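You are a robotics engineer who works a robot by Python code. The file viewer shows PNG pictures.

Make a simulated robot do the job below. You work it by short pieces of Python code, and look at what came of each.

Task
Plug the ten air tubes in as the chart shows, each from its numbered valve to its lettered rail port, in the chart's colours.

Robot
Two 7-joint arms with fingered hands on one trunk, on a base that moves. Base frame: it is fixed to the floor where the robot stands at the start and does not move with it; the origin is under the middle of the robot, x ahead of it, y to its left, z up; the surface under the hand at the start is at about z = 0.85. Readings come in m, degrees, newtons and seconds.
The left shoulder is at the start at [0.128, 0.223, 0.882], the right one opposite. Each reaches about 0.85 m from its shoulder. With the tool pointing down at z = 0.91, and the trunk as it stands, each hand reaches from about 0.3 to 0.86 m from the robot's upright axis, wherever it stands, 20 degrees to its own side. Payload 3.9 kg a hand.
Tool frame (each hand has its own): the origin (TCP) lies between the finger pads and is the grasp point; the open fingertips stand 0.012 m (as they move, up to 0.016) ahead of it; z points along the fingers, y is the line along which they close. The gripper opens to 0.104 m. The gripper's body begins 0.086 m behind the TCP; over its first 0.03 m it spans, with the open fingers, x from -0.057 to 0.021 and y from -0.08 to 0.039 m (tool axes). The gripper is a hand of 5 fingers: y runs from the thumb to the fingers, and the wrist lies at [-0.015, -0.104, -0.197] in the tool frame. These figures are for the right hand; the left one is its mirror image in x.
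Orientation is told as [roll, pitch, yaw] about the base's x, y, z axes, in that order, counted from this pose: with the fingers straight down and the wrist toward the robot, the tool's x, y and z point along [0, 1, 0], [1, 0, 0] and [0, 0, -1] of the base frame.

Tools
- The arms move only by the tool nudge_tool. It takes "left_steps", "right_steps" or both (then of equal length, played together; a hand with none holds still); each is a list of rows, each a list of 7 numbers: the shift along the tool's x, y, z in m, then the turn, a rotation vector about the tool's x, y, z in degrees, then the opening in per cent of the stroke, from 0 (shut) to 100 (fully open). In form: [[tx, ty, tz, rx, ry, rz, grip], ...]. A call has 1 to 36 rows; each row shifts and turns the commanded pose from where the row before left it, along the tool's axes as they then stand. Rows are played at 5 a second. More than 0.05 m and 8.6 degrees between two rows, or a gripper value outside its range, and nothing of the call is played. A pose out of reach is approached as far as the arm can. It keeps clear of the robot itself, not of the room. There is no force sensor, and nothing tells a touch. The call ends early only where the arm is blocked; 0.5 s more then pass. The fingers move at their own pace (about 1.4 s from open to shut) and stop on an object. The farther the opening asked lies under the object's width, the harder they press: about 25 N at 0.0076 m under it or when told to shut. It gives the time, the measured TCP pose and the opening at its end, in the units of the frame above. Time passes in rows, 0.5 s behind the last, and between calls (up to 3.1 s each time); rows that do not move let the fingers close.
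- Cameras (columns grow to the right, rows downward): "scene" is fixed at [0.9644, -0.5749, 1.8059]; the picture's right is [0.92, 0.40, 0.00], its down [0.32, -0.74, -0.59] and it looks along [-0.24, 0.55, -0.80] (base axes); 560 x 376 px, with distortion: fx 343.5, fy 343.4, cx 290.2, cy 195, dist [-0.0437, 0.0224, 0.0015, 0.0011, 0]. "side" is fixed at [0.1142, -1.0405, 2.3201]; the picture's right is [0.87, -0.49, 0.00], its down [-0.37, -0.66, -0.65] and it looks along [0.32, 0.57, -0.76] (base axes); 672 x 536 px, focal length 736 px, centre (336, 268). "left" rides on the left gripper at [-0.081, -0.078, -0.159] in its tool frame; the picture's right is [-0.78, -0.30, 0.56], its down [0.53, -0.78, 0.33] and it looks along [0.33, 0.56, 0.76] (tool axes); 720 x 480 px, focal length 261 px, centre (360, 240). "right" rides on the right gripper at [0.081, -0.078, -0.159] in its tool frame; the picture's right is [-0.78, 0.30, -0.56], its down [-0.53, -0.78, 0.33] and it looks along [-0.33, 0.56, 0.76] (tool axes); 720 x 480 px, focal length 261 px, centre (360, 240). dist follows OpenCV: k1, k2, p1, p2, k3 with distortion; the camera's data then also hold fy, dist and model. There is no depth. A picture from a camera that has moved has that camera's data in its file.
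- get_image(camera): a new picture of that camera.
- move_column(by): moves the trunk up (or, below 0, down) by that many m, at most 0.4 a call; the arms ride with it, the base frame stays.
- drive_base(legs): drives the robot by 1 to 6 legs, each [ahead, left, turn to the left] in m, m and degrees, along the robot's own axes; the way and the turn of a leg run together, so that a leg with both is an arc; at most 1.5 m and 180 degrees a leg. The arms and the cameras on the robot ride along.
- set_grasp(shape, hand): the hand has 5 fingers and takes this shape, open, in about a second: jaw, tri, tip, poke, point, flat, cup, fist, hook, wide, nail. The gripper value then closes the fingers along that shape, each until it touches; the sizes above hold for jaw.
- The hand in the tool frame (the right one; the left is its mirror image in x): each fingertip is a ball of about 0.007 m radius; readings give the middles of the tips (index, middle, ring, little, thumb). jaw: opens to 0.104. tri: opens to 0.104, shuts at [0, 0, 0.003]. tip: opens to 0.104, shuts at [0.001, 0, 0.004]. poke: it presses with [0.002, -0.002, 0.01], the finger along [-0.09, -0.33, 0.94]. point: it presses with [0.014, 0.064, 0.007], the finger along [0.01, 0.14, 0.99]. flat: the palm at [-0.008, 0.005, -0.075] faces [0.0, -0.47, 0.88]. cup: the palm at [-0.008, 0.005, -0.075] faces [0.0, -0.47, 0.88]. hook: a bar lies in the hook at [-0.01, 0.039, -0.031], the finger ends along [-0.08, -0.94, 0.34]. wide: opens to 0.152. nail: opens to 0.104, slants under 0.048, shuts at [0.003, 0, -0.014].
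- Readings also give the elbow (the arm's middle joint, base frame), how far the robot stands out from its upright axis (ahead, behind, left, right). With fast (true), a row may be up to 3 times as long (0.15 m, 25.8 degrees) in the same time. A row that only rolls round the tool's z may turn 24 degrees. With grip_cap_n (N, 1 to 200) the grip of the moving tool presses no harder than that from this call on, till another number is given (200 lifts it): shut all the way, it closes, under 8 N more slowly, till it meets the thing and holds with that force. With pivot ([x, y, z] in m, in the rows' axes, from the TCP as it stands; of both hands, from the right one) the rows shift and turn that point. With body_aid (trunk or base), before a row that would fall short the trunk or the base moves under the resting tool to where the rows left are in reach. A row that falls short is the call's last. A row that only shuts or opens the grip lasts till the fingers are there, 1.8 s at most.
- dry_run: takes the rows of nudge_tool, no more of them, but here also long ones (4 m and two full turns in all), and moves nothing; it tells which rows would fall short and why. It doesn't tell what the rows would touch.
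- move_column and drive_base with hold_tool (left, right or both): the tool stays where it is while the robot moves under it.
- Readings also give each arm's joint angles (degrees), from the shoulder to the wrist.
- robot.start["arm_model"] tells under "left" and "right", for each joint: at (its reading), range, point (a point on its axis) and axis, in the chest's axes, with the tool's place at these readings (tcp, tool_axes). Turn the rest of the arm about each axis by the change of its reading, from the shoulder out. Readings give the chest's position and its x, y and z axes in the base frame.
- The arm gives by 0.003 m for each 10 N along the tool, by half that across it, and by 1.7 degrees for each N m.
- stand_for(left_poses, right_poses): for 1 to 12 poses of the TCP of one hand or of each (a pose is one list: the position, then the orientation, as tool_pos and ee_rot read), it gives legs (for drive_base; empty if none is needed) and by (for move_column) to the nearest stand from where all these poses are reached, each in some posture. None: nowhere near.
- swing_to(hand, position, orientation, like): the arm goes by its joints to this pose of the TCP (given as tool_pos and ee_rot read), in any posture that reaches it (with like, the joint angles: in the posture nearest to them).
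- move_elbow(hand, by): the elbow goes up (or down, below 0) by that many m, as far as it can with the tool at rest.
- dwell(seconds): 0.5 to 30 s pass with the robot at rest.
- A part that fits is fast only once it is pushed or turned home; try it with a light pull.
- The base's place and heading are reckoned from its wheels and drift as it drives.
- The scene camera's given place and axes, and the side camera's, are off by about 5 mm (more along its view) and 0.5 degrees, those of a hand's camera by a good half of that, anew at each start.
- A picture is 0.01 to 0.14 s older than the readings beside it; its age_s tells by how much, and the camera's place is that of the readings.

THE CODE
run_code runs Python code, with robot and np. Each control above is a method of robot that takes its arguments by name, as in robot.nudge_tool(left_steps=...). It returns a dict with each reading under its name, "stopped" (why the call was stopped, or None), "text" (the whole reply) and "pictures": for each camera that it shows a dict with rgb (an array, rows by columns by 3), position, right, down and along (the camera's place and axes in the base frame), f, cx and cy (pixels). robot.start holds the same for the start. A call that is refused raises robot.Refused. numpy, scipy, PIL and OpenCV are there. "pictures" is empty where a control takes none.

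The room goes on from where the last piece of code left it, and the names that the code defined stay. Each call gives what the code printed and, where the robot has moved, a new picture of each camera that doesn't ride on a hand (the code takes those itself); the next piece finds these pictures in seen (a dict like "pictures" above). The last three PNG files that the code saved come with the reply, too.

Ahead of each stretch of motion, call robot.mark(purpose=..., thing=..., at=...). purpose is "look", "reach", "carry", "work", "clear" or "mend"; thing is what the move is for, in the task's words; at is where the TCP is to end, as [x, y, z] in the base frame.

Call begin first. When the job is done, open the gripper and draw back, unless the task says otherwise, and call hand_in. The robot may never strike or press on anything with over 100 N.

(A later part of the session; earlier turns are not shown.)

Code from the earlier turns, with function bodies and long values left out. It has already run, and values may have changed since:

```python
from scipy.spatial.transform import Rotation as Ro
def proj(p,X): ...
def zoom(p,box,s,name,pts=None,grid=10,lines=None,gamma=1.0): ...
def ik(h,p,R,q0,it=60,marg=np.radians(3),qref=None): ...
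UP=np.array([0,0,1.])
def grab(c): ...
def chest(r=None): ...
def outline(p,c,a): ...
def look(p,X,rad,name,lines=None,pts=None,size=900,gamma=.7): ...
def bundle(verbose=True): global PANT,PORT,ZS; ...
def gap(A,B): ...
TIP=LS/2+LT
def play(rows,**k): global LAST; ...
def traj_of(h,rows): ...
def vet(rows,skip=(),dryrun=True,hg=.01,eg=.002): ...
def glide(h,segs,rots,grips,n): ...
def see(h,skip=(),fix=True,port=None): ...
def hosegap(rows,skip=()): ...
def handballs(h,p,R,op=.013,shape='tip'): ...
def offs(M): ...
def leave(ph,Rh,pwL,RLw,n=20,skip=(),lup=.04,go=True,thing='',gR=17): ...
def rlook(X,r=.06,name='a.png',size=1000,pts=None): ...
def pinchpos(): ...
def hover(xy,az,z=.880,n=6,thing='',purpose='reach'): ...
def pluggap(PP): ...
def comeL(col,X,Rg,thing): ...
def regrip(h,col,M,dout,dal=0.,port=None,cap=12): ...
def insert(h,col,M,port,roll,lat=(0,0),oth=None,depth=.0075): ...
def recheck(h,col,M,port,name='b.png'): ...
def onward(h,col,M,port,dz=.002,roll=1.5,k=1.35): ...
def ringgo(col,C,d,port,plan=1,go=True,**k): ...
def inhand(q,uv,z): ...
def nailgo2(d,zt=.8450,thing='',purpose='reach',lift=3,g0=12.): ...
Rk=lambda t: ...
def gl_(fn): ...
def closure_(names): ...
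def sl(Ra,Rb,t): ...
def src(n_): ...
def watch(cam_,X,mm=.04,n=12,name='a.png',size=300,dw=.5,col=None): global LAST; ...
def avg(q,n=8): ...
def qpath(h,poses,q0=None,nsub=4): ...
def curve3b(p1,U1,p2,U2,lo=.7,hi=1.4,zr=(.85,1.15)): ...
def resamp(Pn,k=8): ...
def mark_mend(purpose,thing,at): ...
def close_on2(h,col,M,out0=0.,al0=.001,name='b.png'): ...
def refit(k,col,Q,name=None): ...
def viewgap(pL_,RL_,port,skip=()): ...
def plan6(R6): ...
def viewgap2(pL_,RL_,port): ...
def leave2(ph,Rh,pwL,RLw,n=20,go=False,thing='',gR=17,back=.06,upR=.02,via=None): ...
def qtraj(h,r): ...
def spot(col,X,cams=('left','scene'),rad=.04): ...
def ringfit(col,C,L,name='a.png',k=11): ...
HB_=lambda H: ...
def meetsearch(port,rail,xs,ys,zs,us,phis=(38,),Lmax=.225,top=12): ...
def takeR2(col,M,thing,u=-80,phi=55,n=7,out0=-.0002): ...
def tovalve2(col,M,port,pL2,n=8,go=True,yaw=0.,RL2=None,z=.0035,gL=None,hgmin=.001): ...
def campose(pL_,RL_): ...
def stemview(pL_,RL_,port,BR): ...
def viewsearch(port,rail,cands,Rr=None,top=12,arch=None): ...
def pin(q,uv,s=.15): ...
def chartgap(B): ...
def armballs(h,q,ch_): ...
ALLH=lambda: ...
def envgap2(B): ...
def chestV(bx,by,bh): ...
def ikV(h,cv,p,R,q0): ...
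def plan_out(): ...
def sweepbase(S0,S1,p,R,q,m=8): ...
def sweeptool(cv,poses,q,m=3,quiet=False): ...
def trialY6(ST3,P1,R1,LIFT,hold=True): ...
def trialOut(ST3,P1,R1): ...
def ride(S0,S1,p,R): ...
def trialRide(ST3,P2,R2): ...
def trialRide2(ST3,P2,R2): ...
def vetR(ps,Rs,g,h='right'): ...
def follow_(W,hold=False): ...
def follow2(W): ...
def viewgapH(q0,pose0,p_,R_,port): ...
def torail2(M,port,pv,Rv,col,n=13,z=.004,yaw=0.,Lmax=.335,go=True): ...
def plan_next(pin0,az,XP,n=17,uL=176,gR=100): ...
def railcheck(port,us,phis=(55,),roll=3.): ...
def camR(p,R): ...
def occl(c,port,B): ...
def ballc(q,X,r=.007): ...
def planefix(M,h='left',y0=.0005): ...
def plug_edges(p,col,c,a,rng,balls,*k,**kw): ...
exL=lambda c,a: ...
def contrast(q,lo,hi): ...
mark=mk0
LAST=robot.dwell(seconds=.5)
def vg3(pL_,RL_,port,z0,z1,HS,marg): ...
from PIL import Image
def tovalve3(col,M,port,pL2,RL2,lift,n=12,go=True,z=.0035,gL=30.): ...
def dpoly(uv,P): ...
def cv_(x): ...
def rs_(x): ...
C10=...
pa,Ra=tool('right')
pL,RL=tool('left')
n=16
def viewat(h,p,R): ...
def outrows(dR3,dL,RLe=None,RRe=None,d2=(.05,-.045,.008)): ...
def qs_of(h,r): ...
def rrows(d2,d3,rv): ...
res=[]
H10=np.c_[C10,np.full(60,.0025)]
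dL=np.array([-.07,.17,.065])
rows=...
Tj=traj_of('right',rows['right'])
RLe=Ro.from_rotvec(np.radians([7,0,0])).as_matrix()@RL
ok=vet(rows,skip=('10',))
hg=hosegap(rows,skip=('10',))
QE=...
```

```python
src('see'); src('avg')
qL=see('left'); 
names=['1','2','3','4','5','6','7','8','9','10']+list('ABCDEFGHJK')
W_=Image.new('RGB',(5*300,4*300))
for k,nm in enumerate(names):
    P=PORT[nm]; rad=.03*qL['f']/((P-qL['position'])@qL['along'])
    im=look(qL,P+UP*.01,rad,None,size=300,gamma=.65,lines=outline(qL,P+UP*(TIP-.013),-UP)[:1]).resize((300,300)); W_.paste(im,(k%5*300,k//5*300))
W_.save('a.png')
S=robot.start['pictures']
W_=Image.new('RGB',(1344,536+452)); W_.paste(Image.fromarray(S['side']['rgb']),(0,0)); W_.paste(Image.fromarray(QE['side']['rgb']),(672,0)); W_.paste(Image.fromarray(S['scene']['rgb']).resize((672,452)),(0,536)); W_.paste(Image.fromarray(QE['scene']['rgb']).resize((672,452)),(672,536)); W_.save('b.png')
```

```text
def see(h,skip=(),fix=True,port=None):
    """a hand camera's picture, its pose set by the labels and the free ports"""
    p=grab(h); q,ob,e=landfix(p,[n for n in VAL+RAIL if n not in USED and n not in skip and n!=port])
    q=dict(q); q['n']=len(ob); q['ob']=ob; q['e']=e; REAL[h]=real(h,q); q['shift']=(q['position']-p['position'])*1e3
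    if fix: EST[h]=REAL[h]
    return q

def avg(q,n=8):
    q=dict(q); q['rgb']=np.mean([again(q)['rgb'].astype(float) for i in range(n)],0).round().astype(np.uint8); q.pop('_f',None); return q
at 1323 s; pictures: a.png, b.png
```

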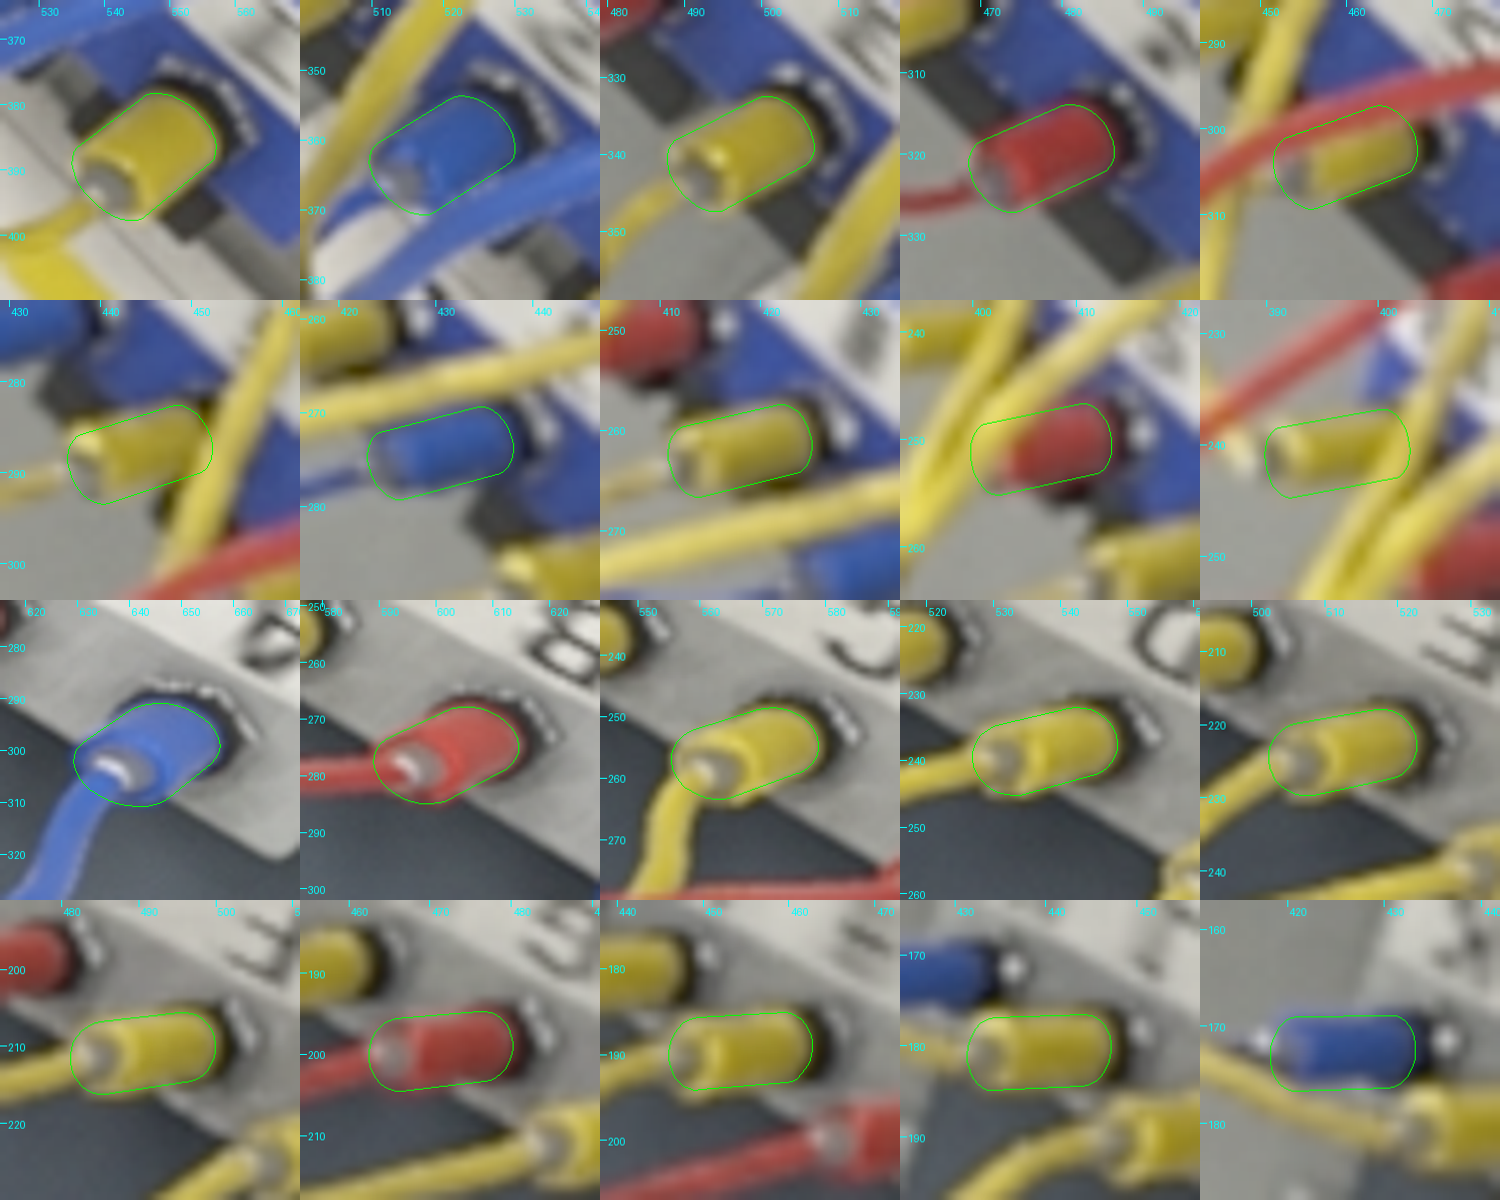

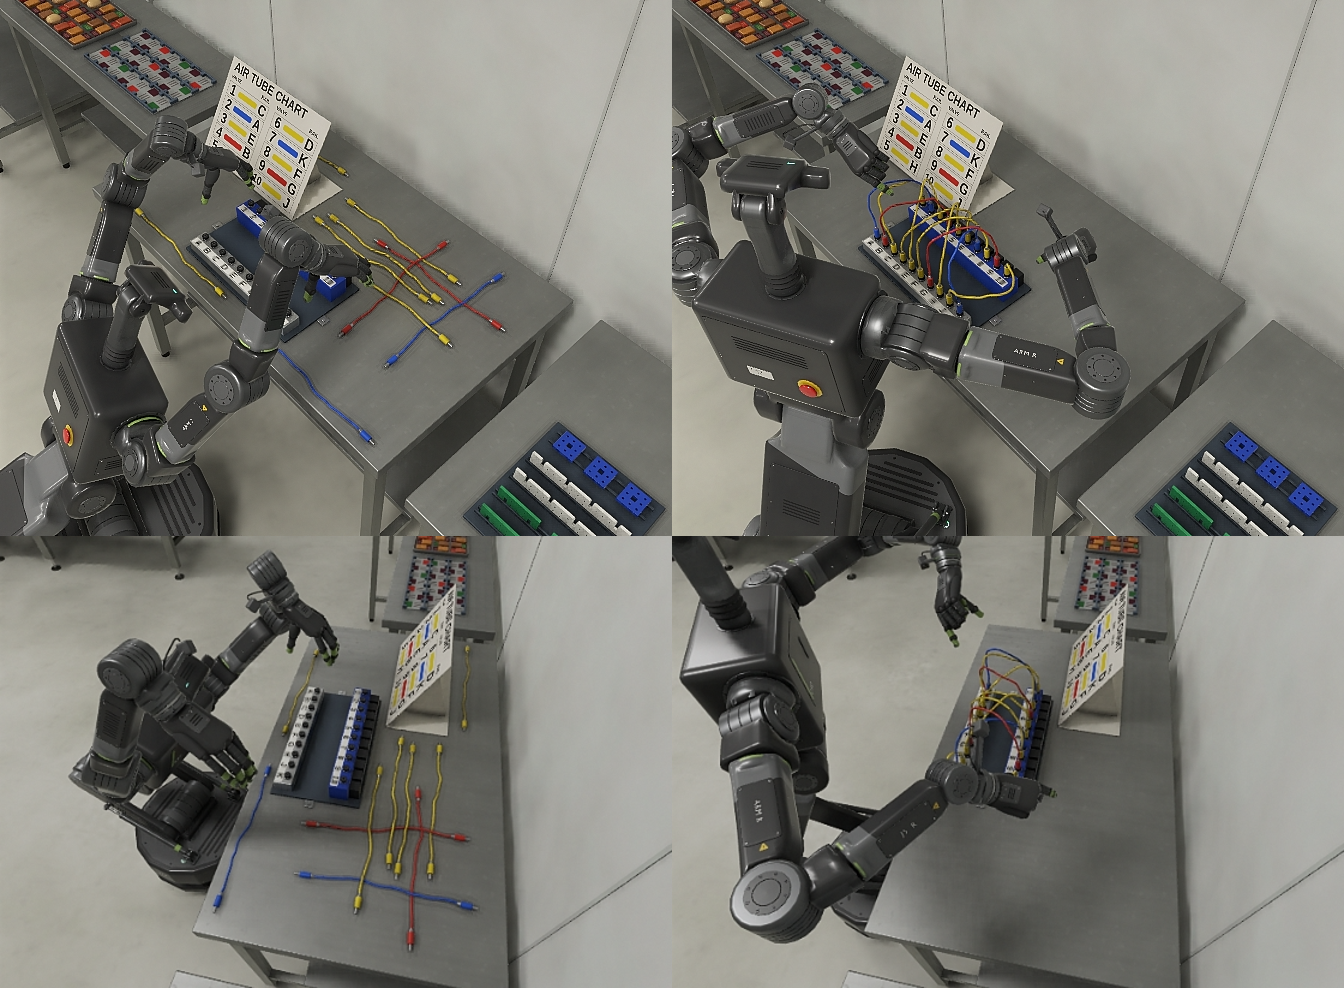

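Request:
hand_in()

```text
Handed in.
```

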